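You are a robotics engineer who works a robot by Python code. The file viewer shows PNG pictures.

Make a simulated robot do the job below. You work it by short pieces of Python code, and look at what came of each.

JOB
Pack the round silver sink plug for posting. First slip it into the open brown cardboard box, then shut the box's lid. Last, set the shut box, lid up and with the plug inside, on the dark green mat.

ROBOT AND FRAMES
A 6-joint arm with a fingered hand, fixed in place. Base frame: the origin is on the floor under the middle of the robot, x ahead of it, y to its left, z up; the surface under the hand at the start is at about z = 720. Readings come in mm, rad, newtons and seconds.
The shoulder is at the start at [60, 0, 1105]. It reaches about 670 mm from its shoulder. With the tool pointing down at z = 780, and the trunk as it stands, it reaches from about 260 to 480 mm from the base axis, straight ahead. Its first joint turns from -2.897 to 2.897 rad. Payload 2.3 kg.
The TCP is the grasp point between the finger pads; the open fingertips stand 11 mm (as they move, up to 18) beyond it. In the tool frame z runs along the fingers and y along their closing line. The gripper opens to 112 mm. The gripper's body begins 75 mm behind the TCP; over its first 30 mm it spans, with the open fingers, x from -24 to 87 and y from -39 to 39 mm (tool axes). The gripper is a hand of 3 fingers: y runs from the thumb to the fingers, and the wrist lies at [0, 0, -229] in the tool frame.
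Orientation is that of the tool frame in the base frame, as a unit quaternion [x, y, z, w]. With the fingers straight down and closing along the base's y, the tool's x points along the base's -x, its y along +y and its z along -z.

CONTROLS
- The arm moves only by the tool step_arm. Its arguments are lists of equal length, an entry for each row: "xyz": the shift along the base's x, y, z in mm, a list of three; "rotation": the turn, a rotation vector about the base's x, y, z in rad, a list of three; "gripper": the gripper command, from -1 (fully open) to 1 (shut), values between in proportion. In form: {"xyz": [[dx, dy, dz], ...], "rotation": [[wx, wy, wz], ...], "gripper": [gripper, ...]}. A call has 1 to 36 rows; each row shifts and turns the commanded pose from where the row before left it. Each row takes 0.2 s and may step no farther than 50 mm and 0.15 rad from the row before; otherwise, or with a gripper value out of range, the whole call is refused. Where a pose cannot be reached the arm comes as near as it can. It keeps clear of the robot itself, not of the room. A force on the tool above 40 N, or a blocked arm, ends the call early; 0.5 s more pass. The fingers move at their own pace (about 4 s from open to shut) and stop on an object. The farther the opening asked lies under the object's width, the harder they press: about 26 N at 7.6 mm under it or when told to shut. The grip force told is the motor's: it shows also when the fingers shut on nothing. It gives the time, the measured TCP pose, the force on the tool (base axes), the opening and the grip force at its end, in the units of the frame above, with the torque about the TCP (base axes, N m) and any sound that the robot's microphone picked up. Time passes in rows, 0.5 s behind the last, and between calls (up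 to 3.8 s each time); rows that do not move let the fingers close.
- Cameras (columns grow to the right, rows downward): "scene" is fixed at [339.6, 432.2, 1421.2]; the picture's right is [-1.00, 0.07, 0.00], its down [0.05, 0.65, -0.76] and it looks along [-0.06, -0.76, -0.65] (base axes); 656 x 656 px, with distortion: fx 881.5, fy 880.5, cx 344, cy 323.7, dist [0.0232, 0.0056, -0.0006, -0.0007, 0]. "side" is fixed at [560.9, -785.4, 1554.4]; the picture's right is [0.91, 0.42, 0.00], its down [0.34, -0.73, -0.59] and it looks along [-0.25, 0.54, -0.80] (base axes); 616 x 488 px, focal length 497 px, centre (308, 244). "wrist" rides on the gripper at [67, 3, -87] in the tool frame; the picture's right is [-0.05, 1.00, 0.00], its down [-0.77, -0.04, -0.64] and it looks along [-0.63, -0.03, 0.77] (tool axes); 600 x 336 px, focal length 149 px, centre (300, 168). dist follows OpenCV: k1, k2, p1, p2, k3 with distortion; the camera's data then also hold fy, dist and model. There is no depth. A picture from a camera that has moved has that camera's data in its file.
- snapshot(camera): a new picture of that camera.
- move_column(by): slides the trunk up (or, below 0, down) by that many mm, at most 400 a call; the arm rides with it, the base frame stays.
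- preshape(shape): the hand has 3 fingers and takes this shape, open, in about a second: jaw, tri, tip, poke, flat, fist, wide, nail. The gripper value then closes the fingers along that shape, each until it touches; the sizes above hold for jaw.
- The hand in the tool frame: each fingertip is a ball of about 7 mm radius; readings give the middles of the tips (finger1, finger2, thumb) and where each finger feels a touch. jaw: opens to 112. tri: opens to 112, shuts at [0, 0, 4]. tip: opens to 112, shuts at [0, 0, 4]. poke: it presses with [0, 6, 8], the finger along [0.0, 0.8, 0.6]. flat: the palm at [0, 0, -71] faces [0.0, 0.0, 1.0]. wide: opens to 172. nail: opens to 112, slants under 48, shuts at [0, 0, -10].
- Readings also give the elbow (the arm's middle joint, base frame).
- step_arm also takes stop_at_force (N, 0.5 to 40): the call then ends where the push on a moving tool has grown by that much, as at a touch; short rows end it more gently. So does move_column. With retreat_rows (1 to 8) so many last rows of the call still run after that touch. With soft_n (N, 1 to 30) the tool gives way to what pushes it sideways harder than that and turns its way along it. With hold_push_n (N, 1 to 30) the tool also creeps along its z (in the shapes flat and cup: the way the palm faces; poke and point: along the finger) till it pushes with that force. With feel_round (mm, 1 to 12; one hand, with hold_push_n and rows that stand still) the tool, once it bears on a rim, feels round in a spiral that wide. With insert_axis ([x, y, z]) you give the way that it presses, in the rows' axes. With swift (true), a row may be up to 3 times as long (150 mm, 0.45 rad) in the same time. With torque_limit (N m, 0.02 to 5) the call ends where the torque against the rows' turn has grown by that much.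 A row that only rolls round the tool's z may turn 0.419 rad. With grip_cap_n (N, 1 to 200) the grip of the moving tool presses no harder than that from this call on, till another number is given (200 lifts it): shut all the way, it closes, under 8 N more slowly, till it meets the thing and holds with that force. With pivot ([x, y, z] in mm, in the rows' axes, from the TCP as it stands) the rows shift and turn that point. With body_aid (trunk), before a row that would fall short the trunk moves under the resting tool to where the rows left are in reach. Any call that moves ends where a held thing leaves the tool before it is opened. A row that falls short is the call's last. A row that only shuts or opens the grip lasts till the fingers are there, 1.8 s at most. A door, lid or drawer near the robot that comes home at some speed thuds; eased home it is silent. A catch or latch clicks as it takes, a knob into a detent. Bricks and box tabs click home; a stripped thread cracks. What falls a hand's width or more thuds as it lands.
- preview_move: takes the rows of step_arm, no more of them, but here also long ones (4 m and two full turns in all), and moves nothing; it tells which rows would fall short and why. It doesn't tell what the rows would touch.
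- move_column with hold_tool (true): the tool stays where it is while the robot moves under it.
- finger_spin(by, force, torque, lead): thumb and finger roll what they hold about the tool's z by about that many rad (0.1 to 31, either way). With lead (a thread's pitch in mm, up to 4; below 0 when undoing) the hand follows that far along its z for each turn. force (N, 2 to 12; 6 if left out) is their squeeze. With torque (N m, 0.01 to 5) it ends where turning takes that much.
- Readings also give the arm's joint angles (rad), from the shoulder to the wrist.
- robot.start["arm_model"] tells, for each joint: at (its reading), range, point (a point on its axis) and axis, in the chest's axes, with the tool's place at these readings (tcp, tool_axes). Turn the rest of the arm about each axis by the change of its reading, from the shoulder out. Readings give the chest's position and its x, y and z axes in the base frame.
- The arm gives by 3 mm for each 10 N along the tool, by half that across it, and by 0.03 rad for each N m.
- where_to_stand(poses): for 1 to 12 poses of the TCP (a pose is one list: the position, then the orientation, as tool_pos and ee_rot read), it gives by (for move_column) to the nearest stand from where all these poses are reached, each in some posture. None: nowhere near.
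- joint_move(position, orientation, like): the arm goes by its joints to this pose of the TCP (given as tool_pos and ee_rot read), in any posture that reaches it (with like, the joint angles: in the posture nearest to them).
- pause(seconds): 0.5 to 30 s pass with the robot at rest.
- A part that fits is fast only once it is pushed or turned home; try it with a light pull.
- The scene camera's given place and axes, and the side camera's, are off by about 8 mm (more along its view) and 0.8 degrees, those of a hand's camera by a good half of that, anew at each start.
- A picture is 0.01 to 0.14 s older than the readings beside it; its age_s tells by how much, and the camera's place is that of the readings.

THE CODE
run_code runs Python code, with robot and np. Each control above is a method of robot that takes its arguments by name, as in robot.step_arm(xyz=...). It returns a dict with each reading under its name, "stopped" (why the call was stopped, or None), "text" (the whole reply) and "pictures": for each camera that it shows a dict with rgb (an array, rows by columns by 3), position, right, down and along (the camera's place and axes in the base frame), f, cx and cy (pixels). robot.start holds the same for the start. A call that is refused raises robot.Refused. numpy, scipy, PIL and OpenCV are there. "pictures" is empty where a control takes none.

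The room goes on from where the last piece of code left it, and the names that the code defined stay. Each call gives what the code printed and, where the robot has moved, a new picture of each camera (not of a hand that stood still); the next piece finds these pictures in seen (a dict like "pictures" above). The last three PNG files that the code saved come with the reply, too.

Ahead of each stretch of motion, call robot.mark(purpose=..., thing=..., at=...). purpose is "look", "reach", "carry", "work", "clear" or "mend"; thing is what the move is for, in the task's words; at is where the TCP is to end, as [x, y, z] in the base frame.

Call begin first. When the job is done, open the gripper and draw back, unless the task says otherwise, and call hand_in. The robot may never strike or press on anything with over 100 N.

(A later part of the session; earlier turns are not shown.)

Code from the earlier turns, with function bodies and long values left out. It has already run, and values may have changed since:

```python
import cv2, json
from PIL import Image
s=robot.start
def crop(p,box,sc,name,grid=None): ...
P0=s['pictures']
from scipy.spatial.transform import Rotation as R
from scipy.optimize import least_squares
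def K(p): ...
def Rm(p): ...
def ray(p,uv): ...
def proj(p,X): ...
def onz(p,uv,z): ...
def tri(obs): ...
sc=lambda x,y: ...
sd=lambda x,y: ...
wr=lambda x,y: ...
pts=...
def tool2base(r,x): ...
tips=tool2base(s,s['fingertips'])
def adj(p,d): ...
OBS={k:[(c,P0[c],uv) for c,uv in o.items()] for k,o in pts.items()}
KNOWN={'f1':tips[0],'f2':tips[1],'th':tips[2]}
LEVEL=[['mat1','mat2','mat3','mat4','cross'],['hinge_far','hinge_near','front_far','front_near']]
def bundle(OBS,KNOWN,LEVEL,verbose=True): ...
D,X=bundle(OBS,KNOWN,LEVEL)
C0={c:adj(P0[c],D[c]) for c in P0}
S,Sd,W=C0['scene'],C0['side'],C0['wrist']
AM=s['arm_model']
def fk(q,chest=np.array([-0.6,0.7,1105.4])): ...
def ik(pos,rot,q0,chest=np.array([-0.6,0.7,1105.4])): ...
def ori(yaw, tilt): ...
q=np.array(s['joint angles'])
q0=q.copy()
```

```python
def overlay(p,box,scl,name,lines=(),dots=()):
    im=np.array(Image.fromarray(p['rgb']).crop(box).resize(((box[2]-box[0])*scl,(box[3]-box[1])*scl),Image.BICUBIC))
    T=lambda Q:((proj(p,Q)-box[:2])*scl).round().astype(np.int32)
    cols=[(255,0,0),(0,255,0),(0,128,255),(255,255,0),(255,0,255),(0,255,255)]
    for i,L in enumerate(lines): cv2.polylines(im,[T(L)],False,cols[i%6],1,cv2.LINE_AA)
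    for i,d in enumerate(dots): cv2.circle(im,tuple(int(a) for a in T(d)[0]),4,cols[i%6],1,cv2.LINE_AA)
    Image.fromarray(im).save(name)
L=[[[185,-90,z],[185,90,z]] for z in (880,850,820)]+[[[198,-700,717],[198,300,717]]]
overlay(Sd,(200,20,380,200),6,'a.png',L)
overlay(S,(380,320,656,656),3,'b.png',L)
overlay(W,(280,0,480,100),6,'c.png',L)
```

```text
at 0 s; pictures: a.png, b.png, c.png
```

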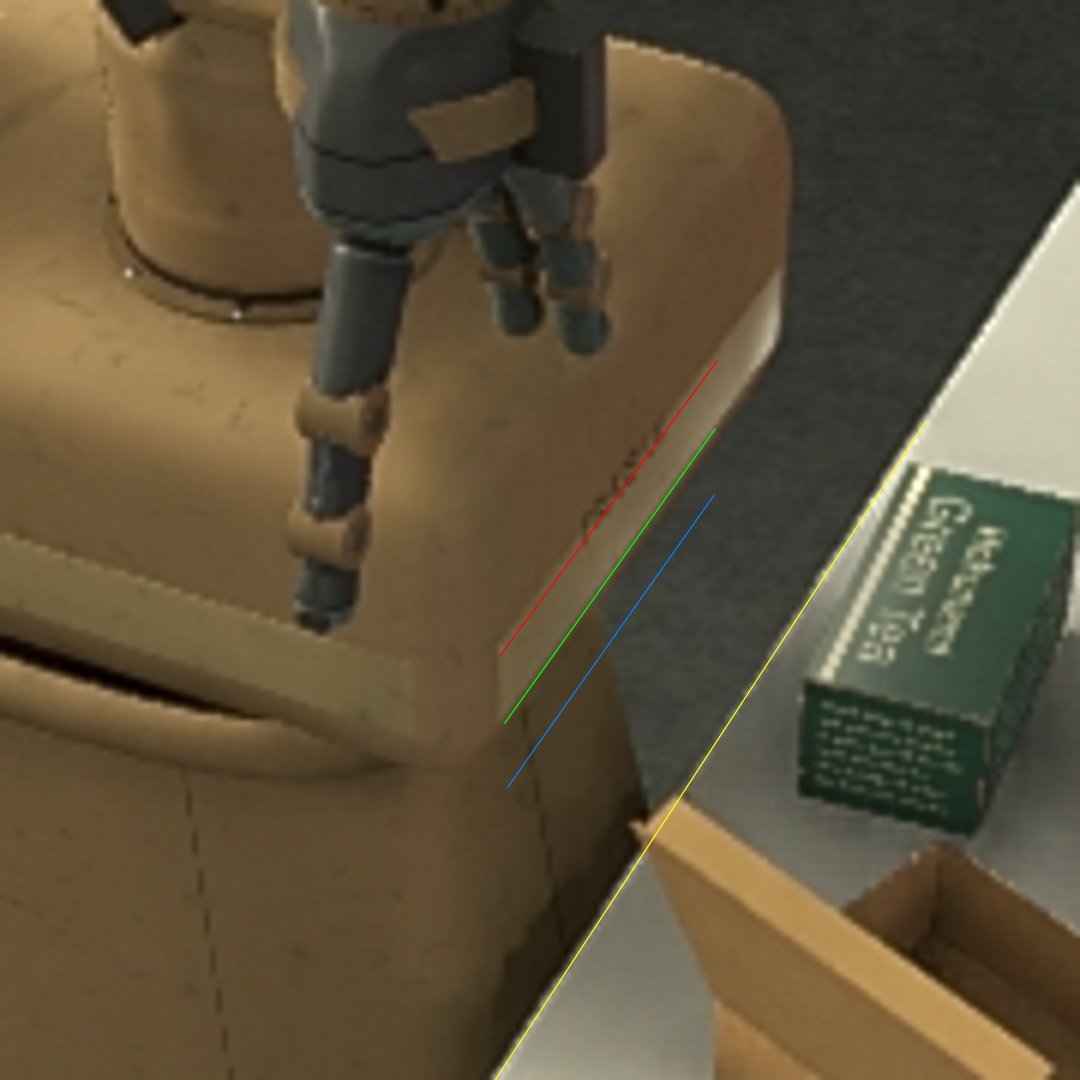

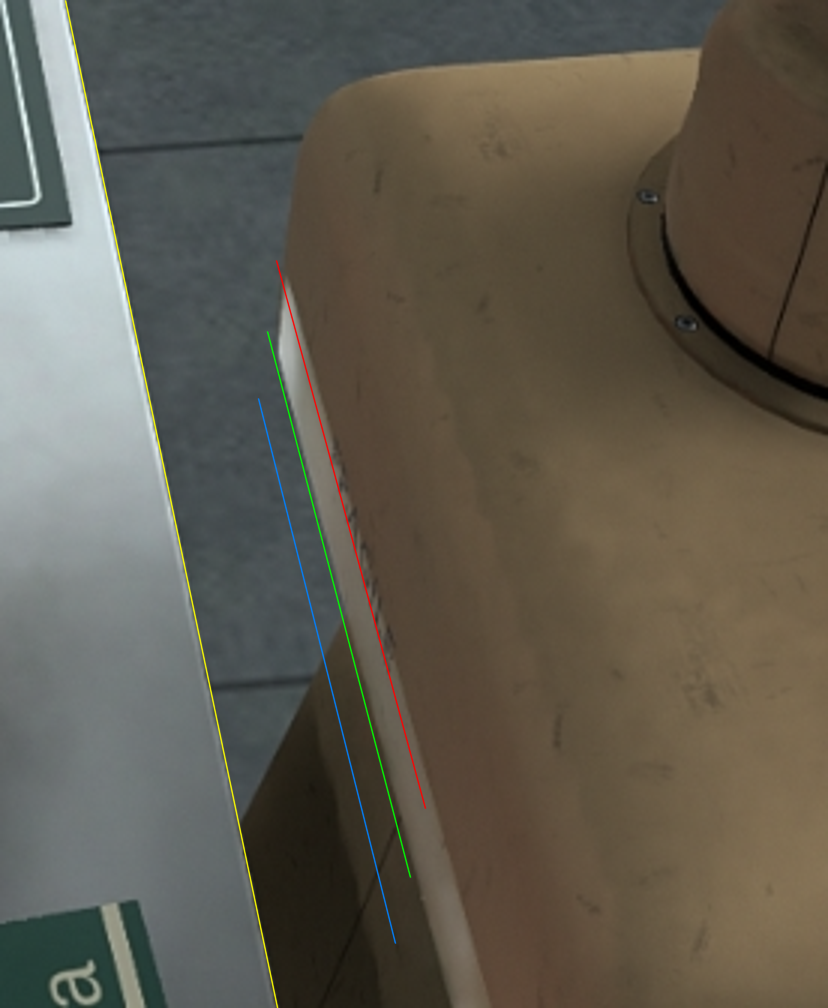

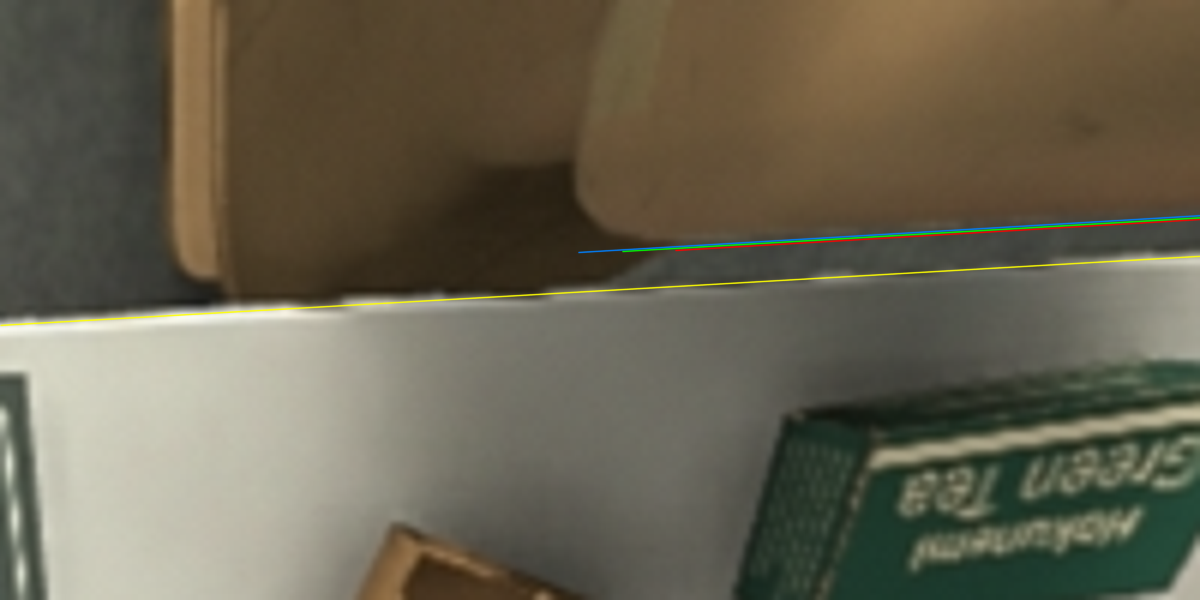

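```python
robot.mark(purpose="reach",thing="round silver sink plug",at=[528,-176,743])
r=robot.move_column(by=-100); print(r['text'])
from scipy.interpolate import PchipInterpolator, CubicSpline
def gv(gap,full=112.): return float(np.clip(1-2*gap/full,-1,1))
def rows(p0,r0,Ps,Rs,G):
    xyz=[];rot=[];p=np.array(p0,float);q=r0
    for P,Q in zip(Ps,Rs):
        xyz.append((np.array(P)-p).tolist());rot.append((Q*q.inv()).as_rotvec().tolist());p=np.array(P);q=Q
    if np.isscalar(G): G=[G]*len(xyz)
    return dict(xyz=xyz,rotation=rot,gripper=[float(g) for g in G])
def path(ts,keys):
    # keys: x,y,z,yaw,tilt,grip at row numbers ts
    f=PchipInterpolator(ts,np.array(keys,float));V=f(np.arange(1,ts[-1]+1))
    return V[:,:3],[ori(v[3],v[4]) for v in V],np.clip(V[:,5],-1,1)
def cur(): return np.array(r['tool_pos']),R.from_quat(r['ee_rot'])
def check(Ps,Rs,every=3):
    q=np.array(r['joint angles']);ch=np.array(r['chest position'])
    for i,(P,Q) in enumerate(zip(Ps,Rs)):
        q,e=ik(np.array(P),Q,q,ch)
        if i%every==0 or i==len(Ps)-1: print(i,np.array(P),q.round(2).tolist(),round(e,1))
p0,r0=cur()
g=gv(48)
Ps,Rs,G=path([0,12,21,27],[[*p0,180,0,-1],[385,-192,965,85,8,-0.3],[487,-167,905,15,16,g],[515,-171,800,-20.7,18,g]])
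A=rows(p0,r0,Ps,Rs,G)
print(np.linalg.norm(A['xyz'],axis=1),np.linalg.norm(A['rotation'],axis=1).max())
check(Ps,Rs)
print(robot.preview_move(**rows(p0,r0,list(Ps)+[[528,-176,742]],Rs+[Rs[-1]],g))['text'])
```

```text
time: 1.7
tool_pos: [246.2, -227.6, 980.2]
ee_rot: [0.001, 1.0, -0.001, 0.001]
contact_force: [0.6, 0.2, -0.2]
moment: [0.03, -0.01, 0.0]
finger_gap: 112.2
grip_force: 0.1
shape: jaw
fingertips: [[9.3, 61.7, 4.6], [-9.9, 62.7, 5.2], [0.5, -63.0, 4.0]]
joint angles: [0.883, 0.234, 0.0, 1.534, -0.492, 1.642, -2.946]
elbow: [113.0, -64.6, 1221.0]
trunk travel left (down, up): [-360.0, 230.0]
chest position: [-0.8, 0.1, 1004.4]
chest axes: [[1.0, 0.0, 0.0008], [0.0, 1.0, -0.0005], [-0.0008, 0.0005, 1.0]]
[12.1 12.1 12.  12.  12.  12.  12.  12.  12.  12.  12.  12.  12.6 13.7 14.4 14.7 14.7 14.4 13.9 13.1 12.2 13.2 15.8 18.  19.7 21.  21.8] 0.14310685033649073
0 [ 257.9 -224.5  980.1] [0.84, 0.26, -0.0, 1.5, -0.51, 1.67, -2.78] 0.0
3 [ 292.8 -215.5  978.2] [0.74, 0.38, -0.0, 1.33, -0.56, 1.78, -2.31] 0.0
6 [ 327.5 -206.5  974.5] [0.67, 0.53, 0.0, 1.11, -0.6, 1.92, -1.89] 0.0
9 [ 362.1 -197.8  969.2] [0.63, 0.69, 0.0, 0.86, -0.62, 2.06, -1.51] 0.0
12 [ 396.9 -188.9  962.2] [0.6, 0.84, 0.0, 0.61, -0.61, 2.16, -1.1] 0.0
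15 [ 435.3 -178.   947.1] [0.55, 0.93, -0.0, 0.52, -0.48, 2.05, -0.57] 0.0
18 [ 470.3 -169.2  923.9] [0.5, 0.9, -0.0, 0.71, -0.29, 1.68, 0.03] 0.0
21 [ 493.3 -167.   893.3] [0.45, 0.88, -0.0, 0.89, -0.2, 1.34, 0.55] 0.0
24 [ 508.8 -168.2  842.2] [0.39, 0.96, -0.0, 1.0, -0.19, 1.04, 1.03] 0.0
26 [ 515. -171.  800.] [0.36, 1.06, -0.0, 0.99, -0.24, 0.9, 1.34] 0.0
every row is in reach
fingertips at the last pose, as now bent (base frame): [[518.0, -239.0, 741.0], [501.0, -232.0, 734.0], [553.0, -118.0, 738.0]]
at 2 s; pictures: scene, wrist, side
```

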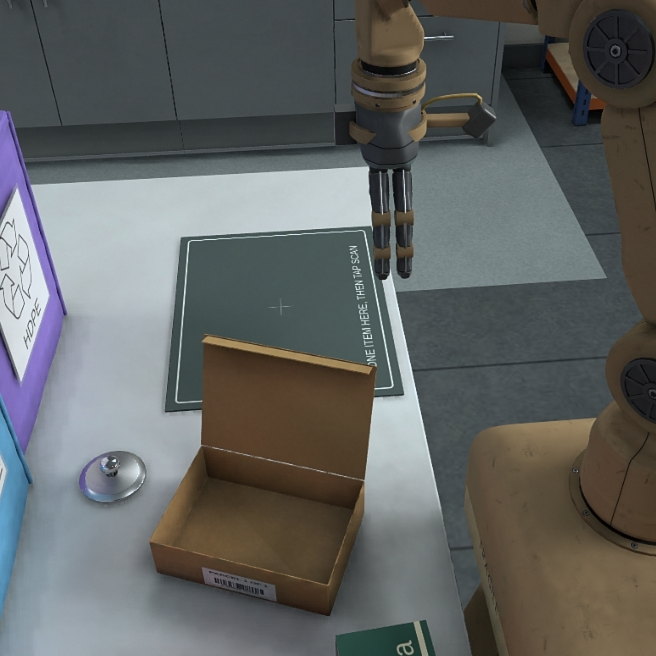

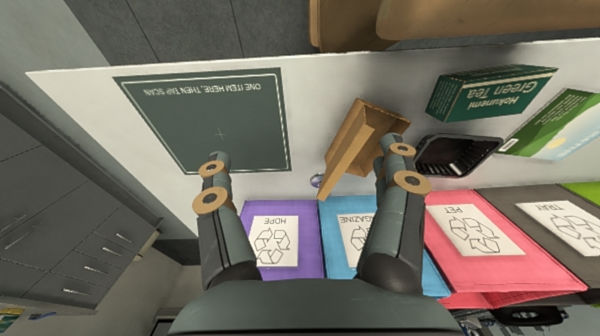

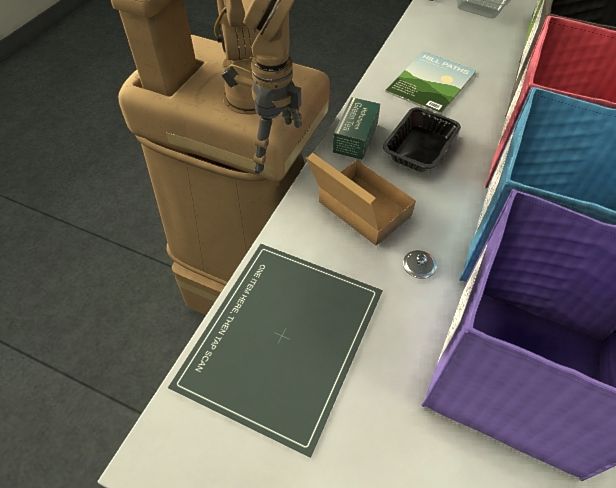

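```python
P1=dict(seen); r1=r
def ori2(yaw,tilt,td): return ori(td,tilt)*R.from_euler('z',-(yaw-td),degrees=True)
f=PchipInterpolator([0,11,19,25],np.array([[*p0,180,0,-1],[385,-192,958,91.7,9,-0.3],[482,-166,897,27.5,16,g],[516,-171.5,790,-20.7,18,g]]))
V=f(np.arange(1,26))
Ps=V[:,:3];Rs=[ori2(v[3],v[4],-20.7) for v in V];G=V[:,5]
A=rows(p0,r0,Ps,Rs,G)
print(np.linalg.norm(A['rotation'],axis=1).max())
check(Ps,Rs)
pv=robot.preview_move(**A)['text'];print(pv)
if pv.startswith('every row'):
    r=robot.step_arm(**A);print(r['text'])
    CP,CR=Ps[-1],Rs[-1]
```

```text
0.14113256857933684
0 [ 259.1 -224.4  980. ] [0.85, 0.24, 0.0, 1.52, -0.48, 1.63, -2.77] 0.0
3 [ 297.4 -214.7  976.6] [0.75, 0.29, 0.0, 1.47, -0.45, 1.59, -2.24] 0.0
6 [ 335.2 -205.   970. ] [0.66, 0.36, 0.0, 1.4, -0.42, 1.53, -1.7] 0.0
9 [ 372.6 -195.2  961.2] [0.58, 0.43, 0.0, 1.33, -0.39, 1.47, -1.18] 0.0
12 [ 411.2 -184.3  948.8] [0.5, 0.52, 0.0, 1.25, -0.37, 1.39, -0.65] 0.0
15 [ 451.1 -171.9  926.7] [0.42, 0.64, 0.0, 1.18, -0.34, 1.28, -0.11] 0.0
18 [ 482. -166.  897.] [0.38, 0.76, 0.0, 1.1, -0.32, 1.17, 0.39] 0.0
21 [ 502.5 -166.7  852. ] [0.36, 0.9, 0.0, 1.06, -0.28, 1.03, 0.88] 0.0
24 [ 516.  -171.5  790. ] [0.36, 1.09, 0.0, 0.98, -0.23, 0.88, 1.34] 0.0
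every row is in reach
fingertips at the last pose, as now bent (base frame): [[506.0, -234.0, 789.0], [488.0, -228.0, 783.0], [541.0, -114.0, 786.0]]
time: 7.2
tool_pos: [516.2, -173.4, 789.5]
ee_rot: [0.971, -0.177, 0.155, 0.03]
contact_force: [0.5, -0.1, 0.1]
moment: [-0.01, 0.01, -0.01]
finger_gap: 48.7
grip_force: 0.0
shape: jaw
fingertips: [[9.9, 31.5, 5.2], [-10.3, 30.8, 4.4], [0.1, -32.5, 2.9]]
joint angles: [0.363, 1.098, 0.0, 0.977, -0.229, 0.871, 1.34]
elbow: [260.7, -76.9, 1083.5]
joints allow a turn about the tool's z of: [1.571, -4.363]
trunk travel left (down, up): [-360.0, 230.0]
chest position: [-1.1, 0.4, 1005.1]
chest axes: [[1.0, 0.0, 0.0001], [0.0, 1.0, -0.0006], [-0.0001, 0.0006, 1.0]]
at 7 s; pictures: scene, wrist, side
```

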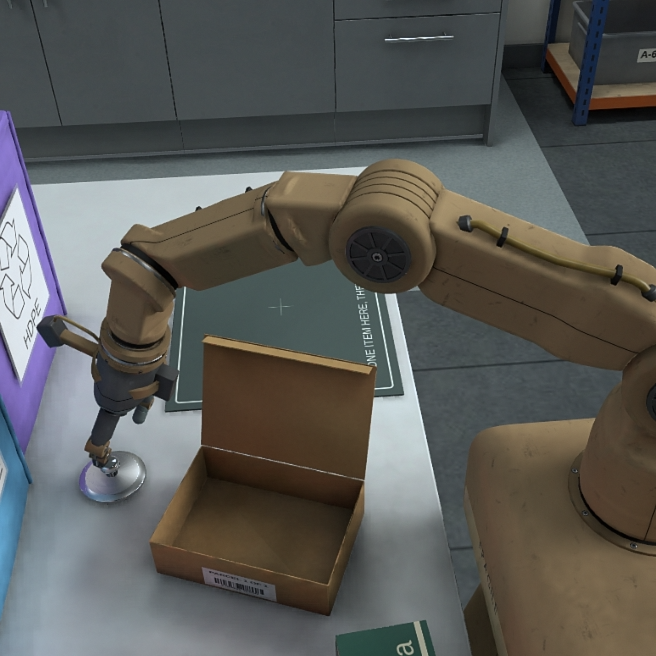

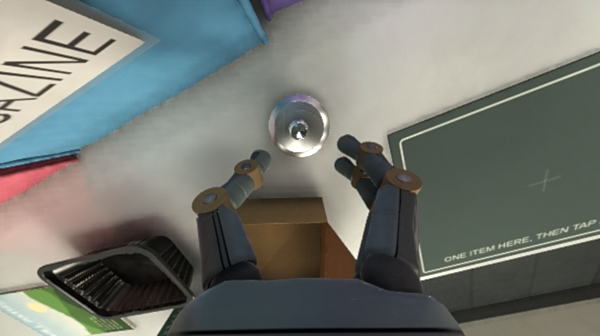

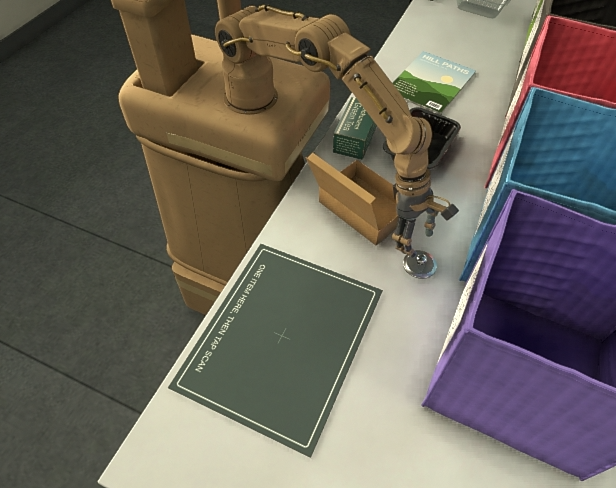

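```python
P2=dict(seen); r2=r
def cal(P): return {c:adj(P[c],D[c]) for c in P}
C=cal(P2)
tp=tool2base(r,r['fingertips'])
th=np.linspace(0,2*np.pi,40)
circ=lambda c,rad:np.c_[c[0]+rad*np.cos(th),c[1]+rad*np.sin(th),0*th+c[2]]
L=[circ((528.7,-176.2,721),34),circ((528.7,-176.2,740),10),[X[k] for k in('front_near','front_far','hinge_far','hinge_near')],[X[k] for k in('mat2','mat1','mat3')]]
overlay(C['wrist'],(220,80,420,240),6,'a.png',L,tp)
overlay(C['scene'],(60,380,190,520),7,'b.png',L,tp)
overlay(C['side'],(370,190,470,290),9,'c.png',L,tp)
```

```text
at 7 s; pictures: a.png, b.png, c.png
```

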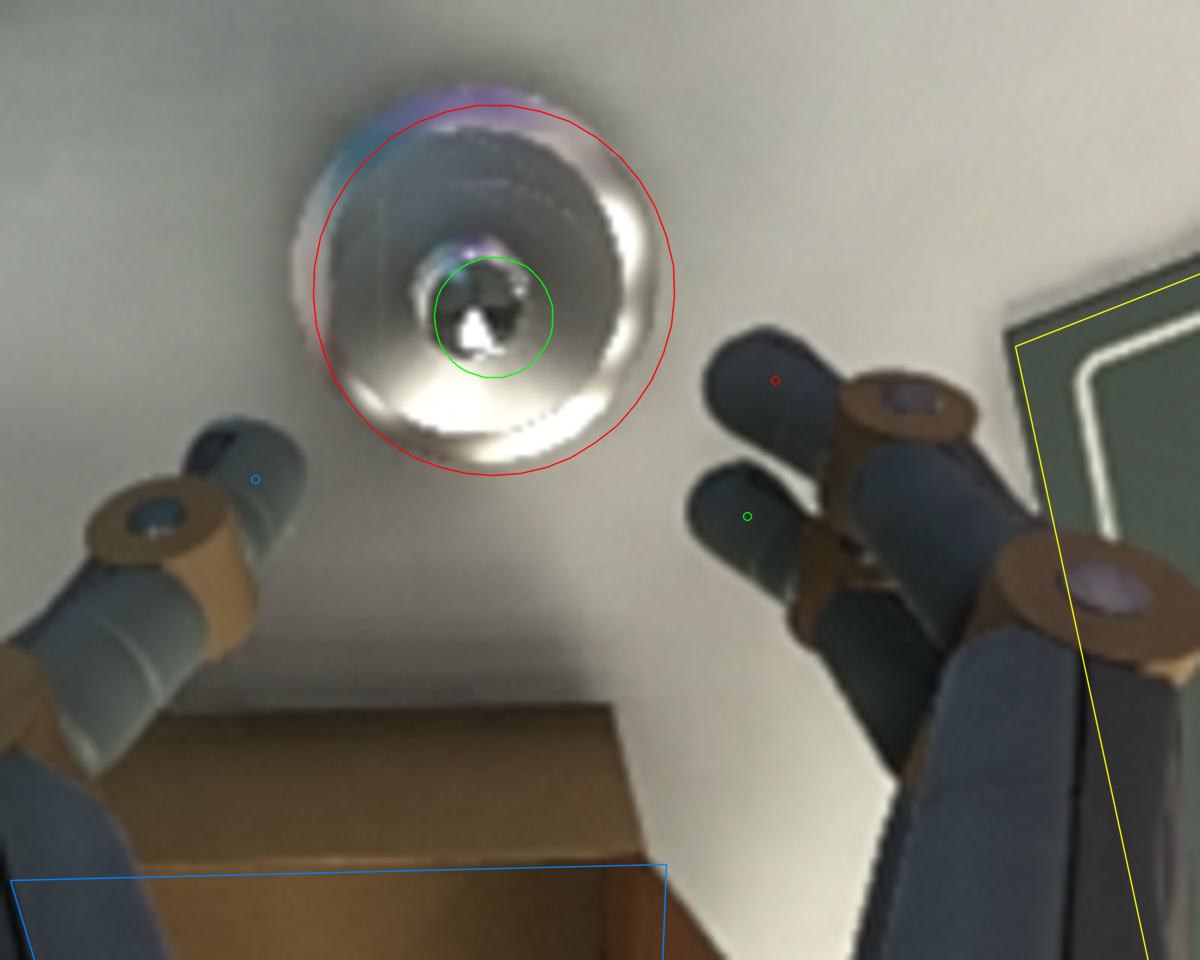

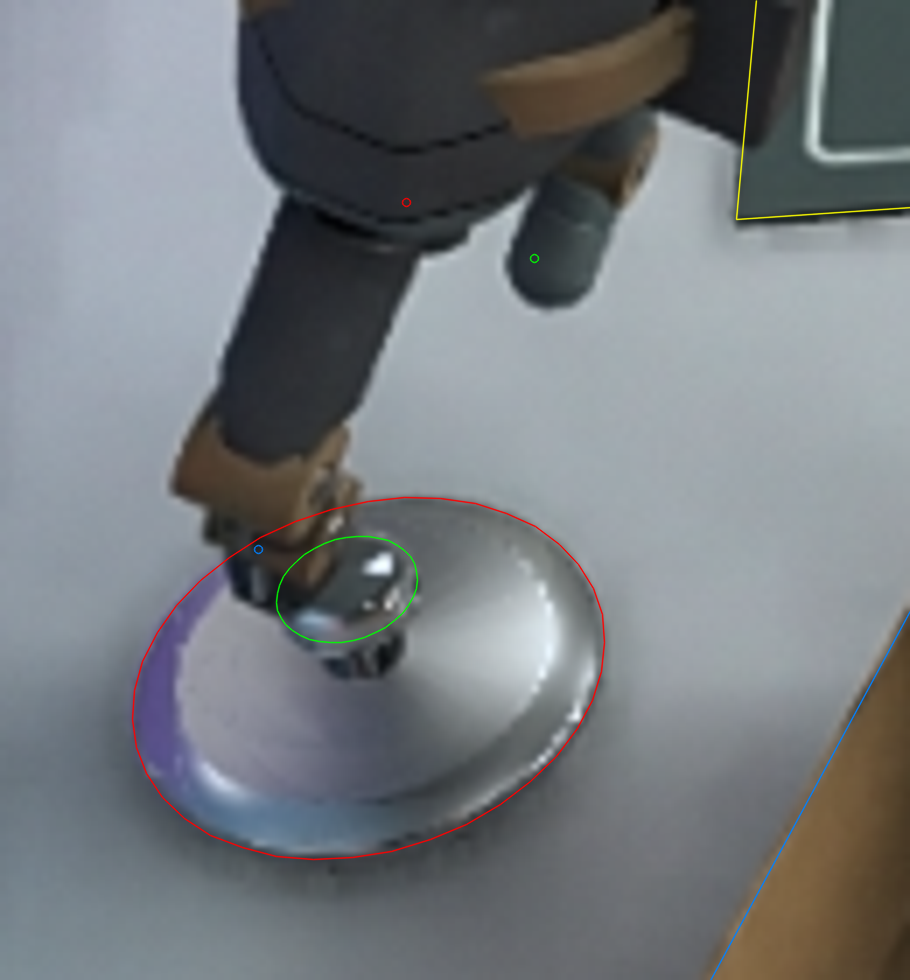

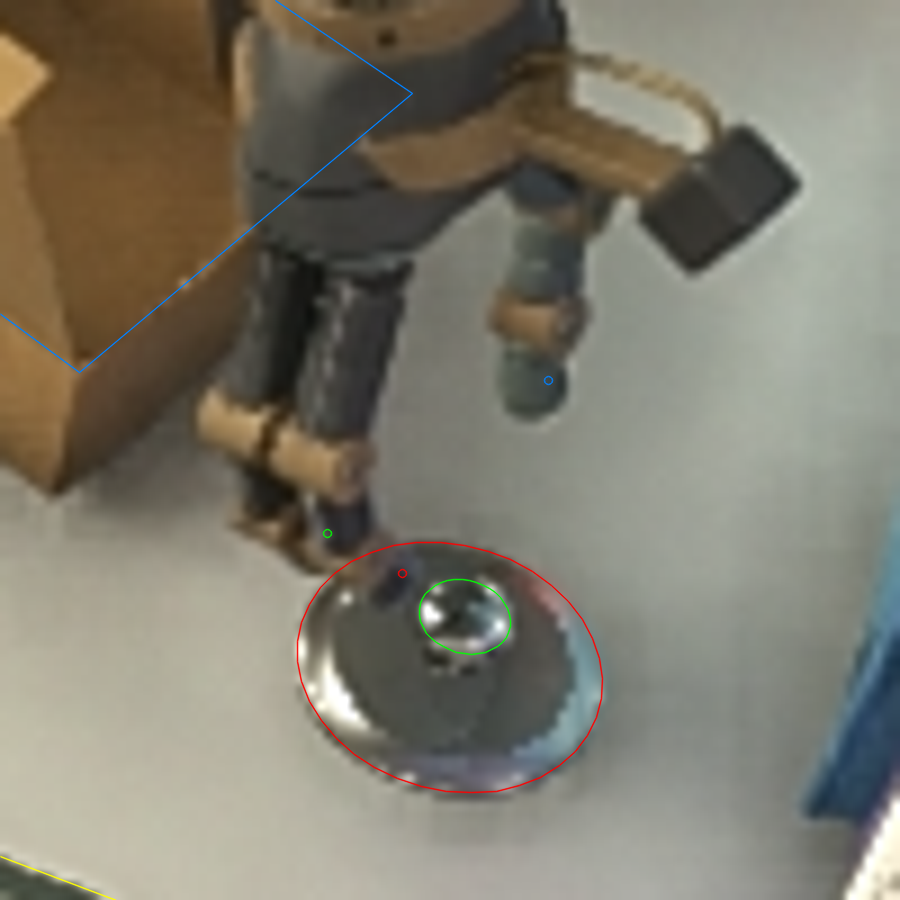

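```python
w2=lambda x,y:(220+x/6,80+y/6); s2=lambda x,y:(60+x/7,380+y/7); d2=lambda x,y:(370+x/9,190+y/9)
OBS['knob']=[('scene',P0['scene'],(109.8,464.2)),('side',P0['side'],(395+430/16,240+300/16)),('wrist',P2['wrist'],w2(473,297))]
OBS['plug']=[('scene',P0['scene'],(112.7,476.4)),('side',P0['side'],(420,240+388/16)),('wrist',P2['wrist'],w2(475,273))]
OBS['mat1'].append(('wrist',P2['wrist'],w2(1003,331)))
OBS['hinge_far'].append(('wrist',P2['wrist'],w2(647,853)))
OBS['cross'].append(('wrist',P2['wrist'],(545,181)))
OBS['f1b']=[('wrist',P2['wrist'],w2(765,385))]
OBS['f2b']=[('wrist',P2['wrist'],w2(741,513)),('scene',P2['scene'],s2(552,262))]
OBS['thb']=[('wrist',P2['wrist'],w2(246,473)),('side',P2['side'],d2(533,387))]
KNOWN.update(f1b=tp[0],f2b=tp[1],thb=tp[2])
D,X=bundle(OBS,KNOWN,LEVEL)
```

```text
cost 18.397720759701897
scene [  2.9  -9.  -10.4] [-0.05, -0.08, -0.79]
side [ 0.5 -2.   0.8] [0.13, -0.11, 0.08]
wrist [-2.4  0.8  0.4] [0.49, -0.08, -0.02]
hinge_far [ 434.9 -167.3  767. ] [[0.3, 0.1], [0.5, 0.2], [0.1, -0.1]]
hinge_near [ 277.2 -107.7  766.8] [[0.2, -0.1], [-0.2, 0.6], [0.9, 1.1]]
front_far [477.4 -56.5 766.6] [[-0.1, -0.1], [-0.2, -0.6], [0.1, 0.3]]
front_near [320.1   3.1 766.9] [[-0.1, 0.1], [-0.2, 0.2], [0.1, -0.1]]
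lid_far [ 420.8 -205.2  881.7] [[0.2, -0.1], [0.6, 0.1]]
lid_near [ 262.8 -145.4  880.7] [[0.1, -0.0], [0.3, 0.1]]
flap_far [ 422.4 -190.   885.2] [[-0.1, 0.2], [-0.5, -0.4], [-0.9, 0.4]]
flap_near [ 271.4 -131.3  885.6] [[-0.3, 0.0], [-0.4, -0.2], [0.0, -0.2]]
knob [ 532.  -175.3  739.7] [[-0.3, 0.1], [-0.2, 0.0], [0.1, 0.2]]
plug [ 532.8 -175.8  719.9] [[-0.5, 0.0], [0.2, 0.4], [0.2, 1.0]]
mat1 [ 484.6 -264.2  720.1] [[0.2, -0.2], [0.1, -0.3], [0.3, 0.5], [0.0, -0.1]]
mat2 [ 216.1 -264.9  720.1] [[0.0, -0.2], [0.3, -0.2], [-0.0, -0.1]]
mat3 [ 485.3 -602.9  720.4] [[0.1, 0.2], [-0.1, 0.3], [0.6, 0.0]]
mat4 [ 216.5 -603.7  720.2] [[-0.4, -0.1], [-0.0, -0.3], [-0.2, -0.3]]
tab [ 201.2 -775.3  715.8] [[-0.0, -0.0], [0.1, 0.0], [-0.0, -0.1]]
cross [ 350.1 -434.9  720.5] [[0.4, 0.4], [-0.1, 0.0], [-0.1, 0.1], [-0.0, -0.6]]
f1 [ 238.2 -165.  1075.4] [[0.4, -0.5], [0.1, 0.2], [-0.7, -0.2]]
f2 [ 257.5 -165.  1075. ] [[0.3, 0.2], [-0.3, 0.3]]
th [ 247.1 -290.2 1075.8] [[0.4, -0.6], [-1.2, -0.5]]
f1b [ 514.9 -206.5  787.8] [[0.1, -0.7]]
f2b [ 497.5 -199.2  782. ] [[-0.6, -0.1], [0.4, -1.1]]
thb [ 528.6 -143.6  786.5] [[-0.1, 0.1], [0.1, -0.5]]
at 7 s; pictures: none, as the robot has not moved
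```

```python
def line(P,Q,n,g,ease=True):
    p0,r0=cur(); u=np.arange(1,n+1)/n
    if ease: u=0.5*u+0.5*(3*u**2-2*u**3)
    dv=(Q*r0.inv()).as_rotvec()
    return rows(p0,r0,[p0+(np.array(P)-p0)*a for a in u],[R.from_rotvec(dv*a)*r0 for a in u],g)
A=line([530.8,-174.9,742.5],ori(-20.7,17),6,gv(38))
pv=robot.preview_move(**A)['text'];print(pv)
if pv.startswith('every row'):
    robot.mark(purpose="reach",thing="round silver sink plug",at=[531,-175,742])
    r=robot.step_arm(**A);print(r['text'])
    C=cal(r['pictures']);tp=tool2base(r,r['fingertips']);print(tp)
    L=[circ((532,-175.3,720.5),34),circ((532,-175.3,739.7),10)]
    overlay(C['wrist'],(230,100,380,220),7,'a.png',L,tp)
    overlay(C['scene'],(50,410,180,540),7,'b.png',L,tp)
    overlay(C['side'],(380,210,470,300),9,'c.png',L,tp)
```

```text
every row is in reach
fingertips at the last pose, as now bent (base frame): [[532.0, -207.0, 741.0], [514.0, -200.0, 735.0], [545.0, -144.0, 740.0]]
time: 8.9
tool_pos: [531.6, -174.0, 742.5]
ee_rot: [0.973, -0.178, 0.145, 0.026]
contact_force: [0.1, 0.6, 0.0]
moment: [-0.02, 0.01, 0.01]
finger_gap: 39.1
grip_force: 0.0
shape: jaw
fingertips: [[10.5, 25.0, 4.2], [-10.5, 24.9, 3.5], [-0.1, -27.6, 3.2]]
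joint angles: [0.351, 1.389, 0.0, 0.583, -0.278, 1.021, 1.311]
elbow: [273.9, -80.3, 1018.0]
joints allow a turn about the tool's z of: [1.571, -4.189]
trunk travel left (down, up): [-360.0, 230.0]
chest position: [-1.0, 0.4, 1005.1]
chest axes: [[1.0, 0.0, 0.0], [0.0, 1.0, -0.0006], [0.0, 0.0006, 1.0]]
[[ 533.3 -201.4  741.5]
 [ 514.4 -194.1  736.1]
 [ 542.2 -148.5  739.4]]
Traceback (most recent call last):
  File "code11", line 14, in <module>
    overlay(C['wrist'],(230,100,380,220),7,'a.png',L,tp)
            ~^^^^^^^^^
KeyError: 'wrist'
at 9 s; pictures: scene, wrist, side
```

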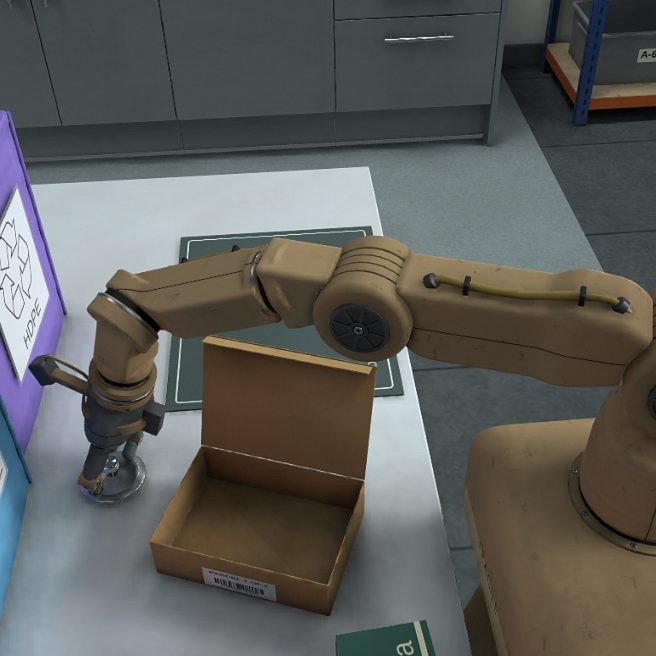

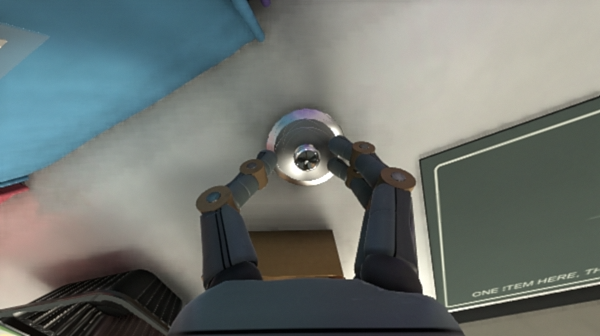

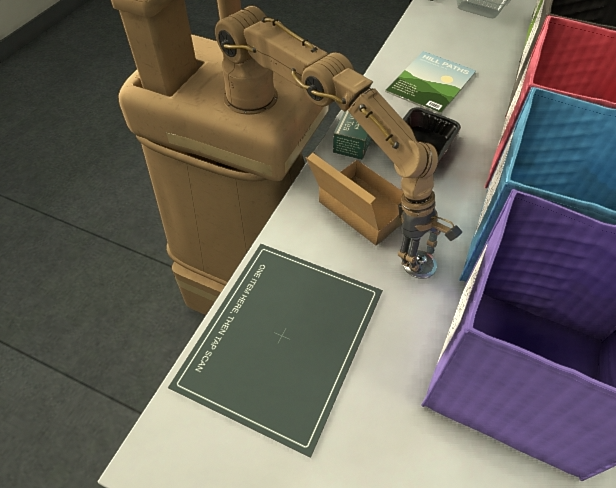

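```python
P3=dict(seen);r3=r
C=cal(seen)
overlay(C['wrist'],(230,100,380,220),7,'a.png',L,tp)
overlay(C['scene'],(50,410,180,540),7,'b.png',L,tp)
overlay(C['side'],(380,210,470,300),9,'c.png',L,tp)
```

```text
at 9 s; pictures: a.png, b.png, c.png
```

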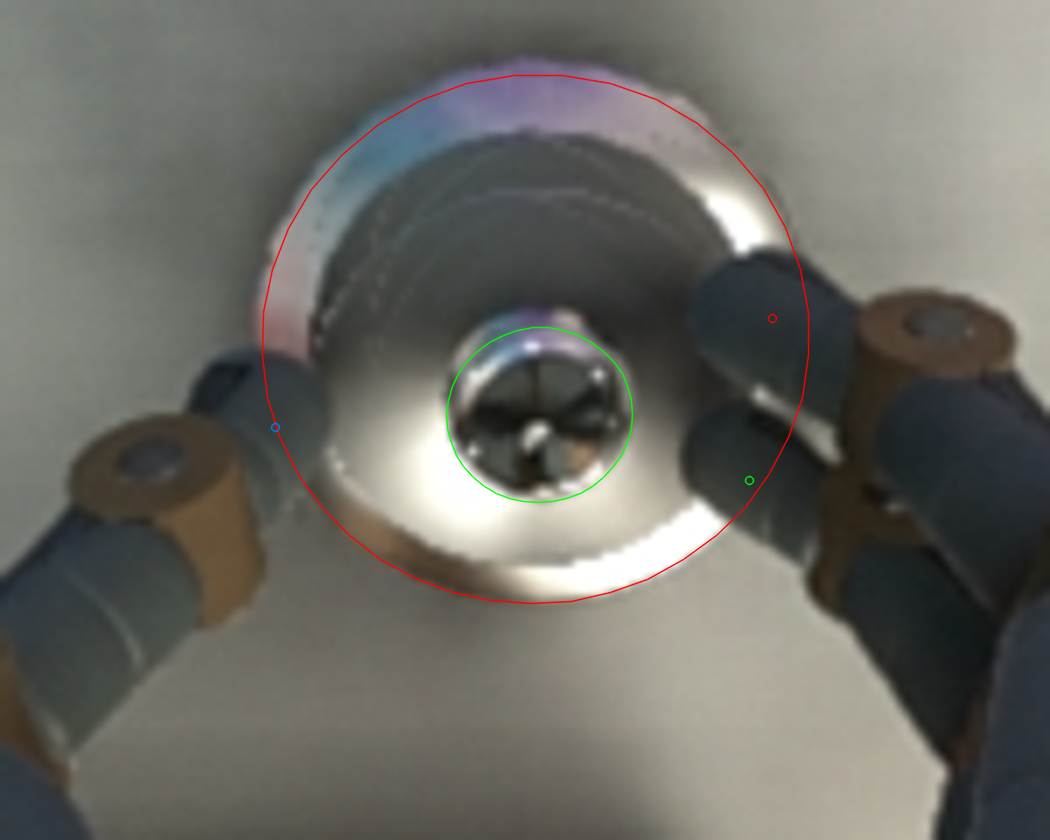

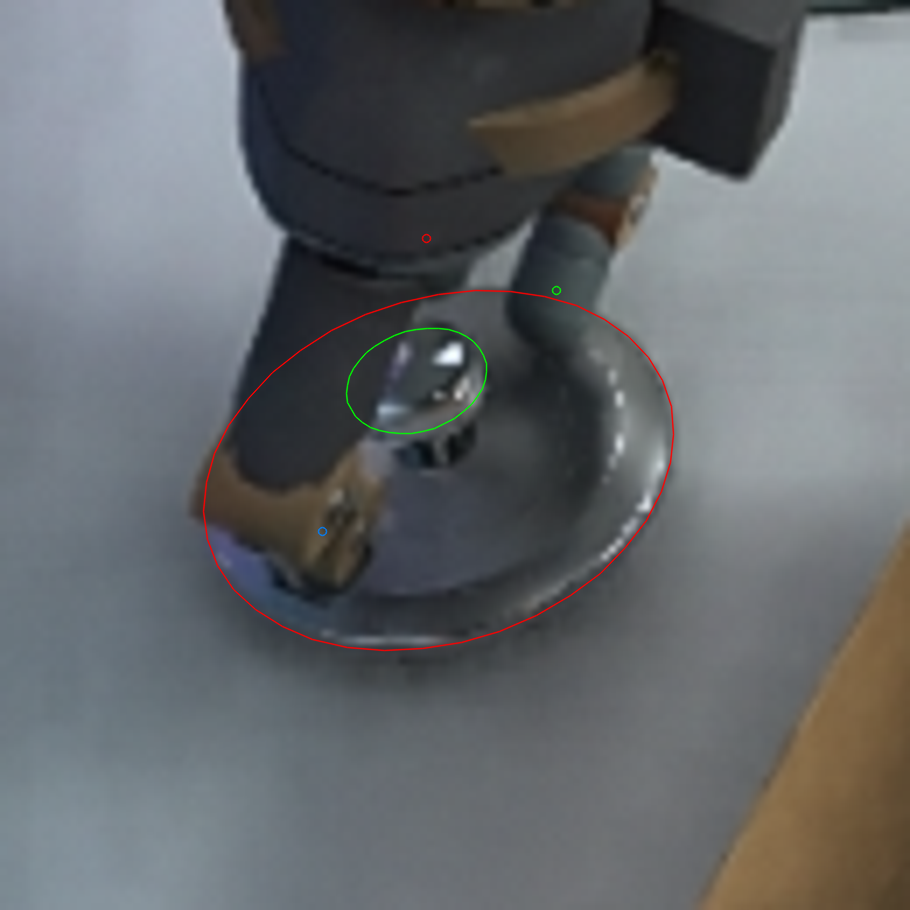

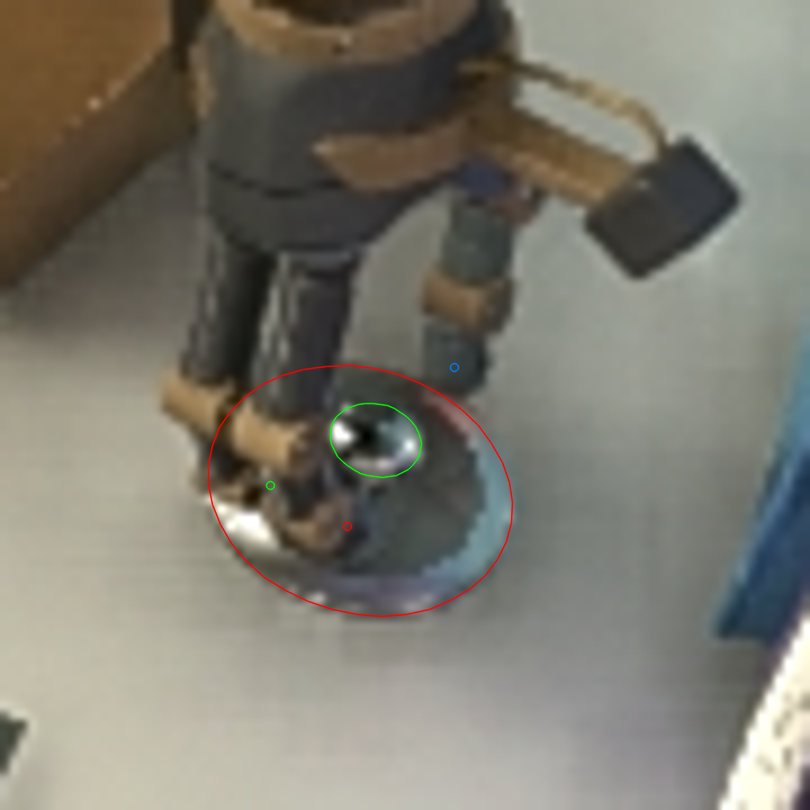

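```python
robot.mark(purpose="reach",thing="round silver sink plug",at=[532,-174,741])
r=robot.step_arm(xyz=[[0.3,-0.1,-1.3],[0,0,0],[0,0,0],[0,0,0]],rotation=[[0,0,0]]*4,gripper=[gv(32),1,1,1],grip_cap_n=12);print(r['text'])
```

```text
time: 11.1
tool_pos: [533.5, -172.4, 742.8]
ee_rot: [0.973, -0.178, 0.145, 0.026]
contact_force: [0.2, -0.5, 0.5]
mean force: [-0.05, -0.63, 0.67]
moment: [0.0, 0.01, 0.0]
finger_gap: 13.2
grip_force: 8.5
shape: jaw
fingertips: [[9.8, 12.7, 3.6], [-10.0, 13.6, 4.4], [-0.3, -14.4, 3.8]]
touch: [[6.0, 9.0, 3.4], [-8.5, 9.3, 4.7], [-0.6, -9.0, 3.7]]
joint angles: [0.349, 1.403, 0.0, 0.559, -0.283, 1.035, 1.309]
elbow: [276.0, -80.6, 1013.9]
joints allow a turn about the tool's z of: [1.571, -4.189]
trunk travel left (down, up): [-360.0, 230.0]
chest position: [-1.1, 0.4, 1005.1]
chest axes: [[1.0, 0.0001, 0.0001], [-0.0001, 1.0, -0.0006], [-0.0001, 0.0006, 1.0]]
at 11 s; pictures: scene, wrist, side
```

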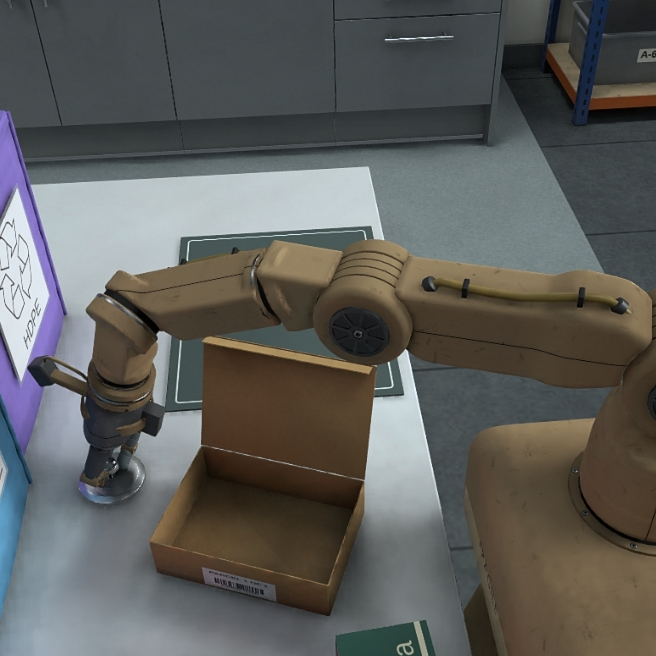

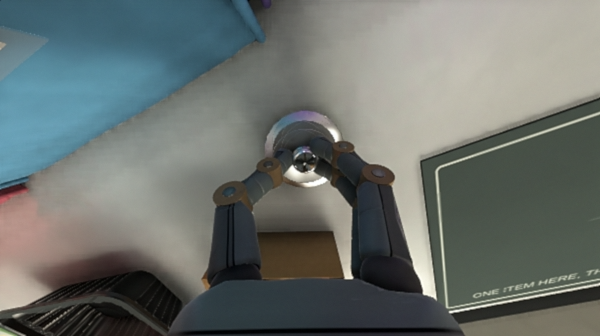

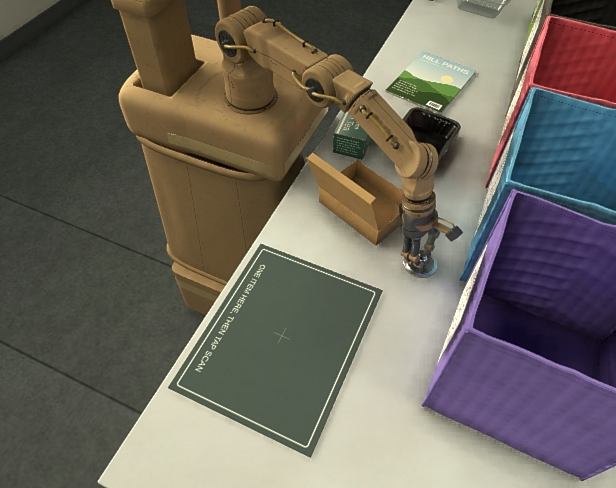

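```python
rim=np.array([X[k] for k in('hinge_far','hinge_near','front_near','front_far')]);BC=rim.mean(0)
U=(rim[0]-rim[1]+rim[3]-rim[2]);U[2]=0;U/=np.linalg.norm(U);Vv=np.array([-U[1],U[0],0]);print(BC,U.tolist(),np.degrees(np.arctan2(U[1],U[0])))
def B(u,v,z): return np.array([*(BC+u*U+v*Vv)[:2],z])
p0,r0=cur()
Ps,Rs,G=path([0,4,7,11,15,18],[[*p0,-20.7,17,1],[*B(174,-26,780),-20.7,17,1],[*B(150,-10,810),-19.5,17,1],[*B(75,2,818),-16.5,16,1],[*B(12,1,803),-14.7,15,1],[*B(0,0,775),-14.5,15,1]])
A=rows(p0,r0,Ps,Rs,G);check(Ps,Rs)
pv=robot.preview_move(**A)['text'];print(pv)
if pv.startswith('every row'):
    robot.mark(purpose="carry",thing="round silver sink plug",at=B(0,0,745).tolist())
    r=robot.step_arm(**A);print(r['text'])
```

```text
[377.4 -82.1 766.9] [0.935260295768432, -0.3539607028458742, 0.0] -20.729761703047984
0 [ 533.3 -172.1  751.8] [0.35, 1.37, -0.0, 0.59, -0.28, 1.04, 1.31] 0.0
3 [ 531. -168.  780.] [0.34, 1.24, -0.0, 0.71, -0.29, 1.04, 1.32] 0.0
6 [ 514.2 -144.6  810. ] [0.3, 1.01, 0.0, 1.05, -0.26, 0.91, 1.38] 0.0
9 [ 465.8 -114.9  817.4] [0.27, 0.75, 0.0, 1.53, -0.19, 0.67, 1.44] 0.0
12 [413.8 -93.6 813.2] [0.26, 0.58, 0.0, 1.89, -0.13, 0.47, 1.47] 0.0
15 [383.3 -83.8 795.9] [0.25, 0.54, 0.0, 2.08, -0.08, 0.3, 1.5] 0.0
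17 [377.4 -82.1 775. ] [0.25, 0.6, 0.0, 2.11, -0.05, 0.19, 1.53] 0.0
every row is in reach
fingertips at the last pose, as now bent (base frame): [[384.0, -98.0, 773.0], [365.0, -94.0, 768.0], [381.0, -71.0, 771.0]]
time: 15.6
tool_pos: [376.0, -83.8, 773.4]
ee_rot: [0.983, -0.126, 0.129, 0.018]
contact_force: [-0.1, -0.6, -0.5]
moment: [0.01, -0.01, 0.0]
finger_gap: 13.3
grip_force: 8.1
shape: jaw
fingertips: [[9.8, 12.7, 3.6], [-10.0, 13.6, 4.4], [-0.3, -14.4, 3.8]]
touch: [[6.0, 8.1, 2.9], [-8.6, 10.6, 4.7], [1.0, -8.4, 2.3]]
joint angles: [0.26, 0.609, 0.0, 2.117, -0.054, 0.18, 1.529]
elbow: [208.6, -41.1, 1176.7]
joints allow a turn about the tool's z of: [1.571, -4.538]
trunk travel left (down, up): [-360.0, 230.0]
chest position: [-1.4, 0.7, 1005.1]
chest axes: [[1.0, 0.0, 0.0004], [0.0, 1.0, -0.0009], [-0.0004, 0.0009, 1.0]]
at 16 s; pictures: scene, wrist, side
```

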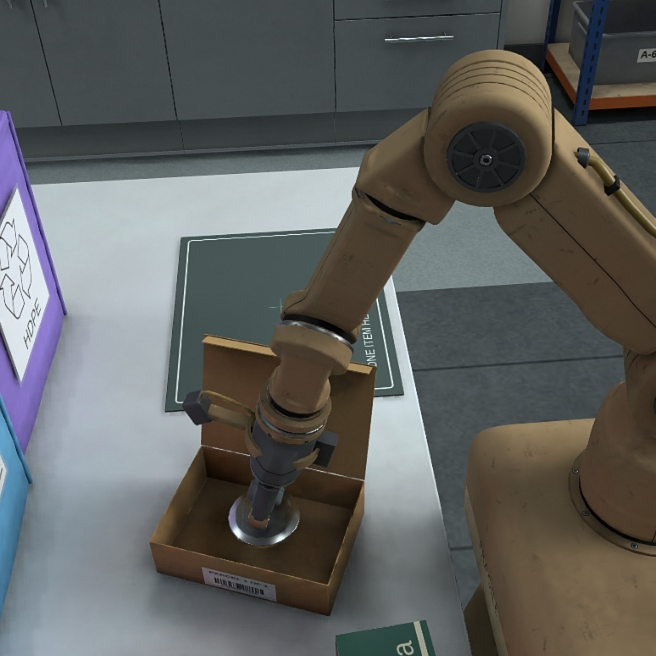

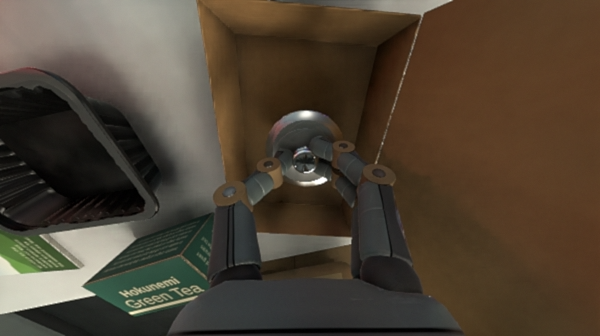

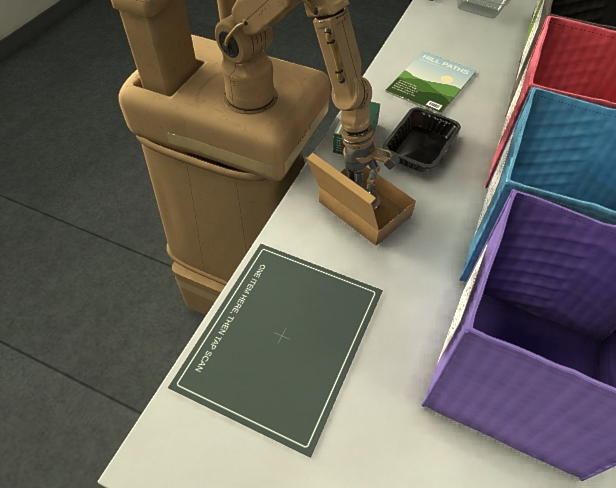

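```python
P4=dict(seen);r4=r
A=line(B(0,0,741),ori(-14.5,15),6,1)
r=robot.step_arm(**A,stop_at_force=2.5);print(r['text'])
```

```text
time: 17.6
tool_pos: [378.7, -81.9, 746.4]
ee_rot: [0.984, -0.122, 0.129, 0.015]
contact_force: [0.4, 1.1, 0.3]
moment: [0.0, -0.04, -0.02]
finger_gap: 13.9
grip_force: 10.2
shape: jaw
fingertips: [[9.8, 12.7, 3.6], [-10.0, 13.6, 4.4], [0.3, -12.8, 2.8]]
touch: [[6.8, 7.7, 3.2], [-9.5, 10.0, 5.3], [1.4, -8.3, 2.7]]
joint angles: [0.262, 0.724, 0.0, 2.087, 0.082, 0.082, 1.436]
elbow: [230.4, -42.7, 1159.4]
joints allow a turn about the tool's z of: [1.745, -4.712]
trunk travel left (down, up): [-360.0, 230.0]
chest position: [-1.4, 0.7, 1005.0]
chest axes: [[1.0, 0.0, 0.0004], [0.0, 1.0, -0.0009], [-0.0004, 0.0009, 1.0]]
stopped in row 6: the force on the tool changed by as much as was asked; the commanded pose now lies on the row's line, as far along as the tool got
at 18 s; pictures: scene, wrist, side
```

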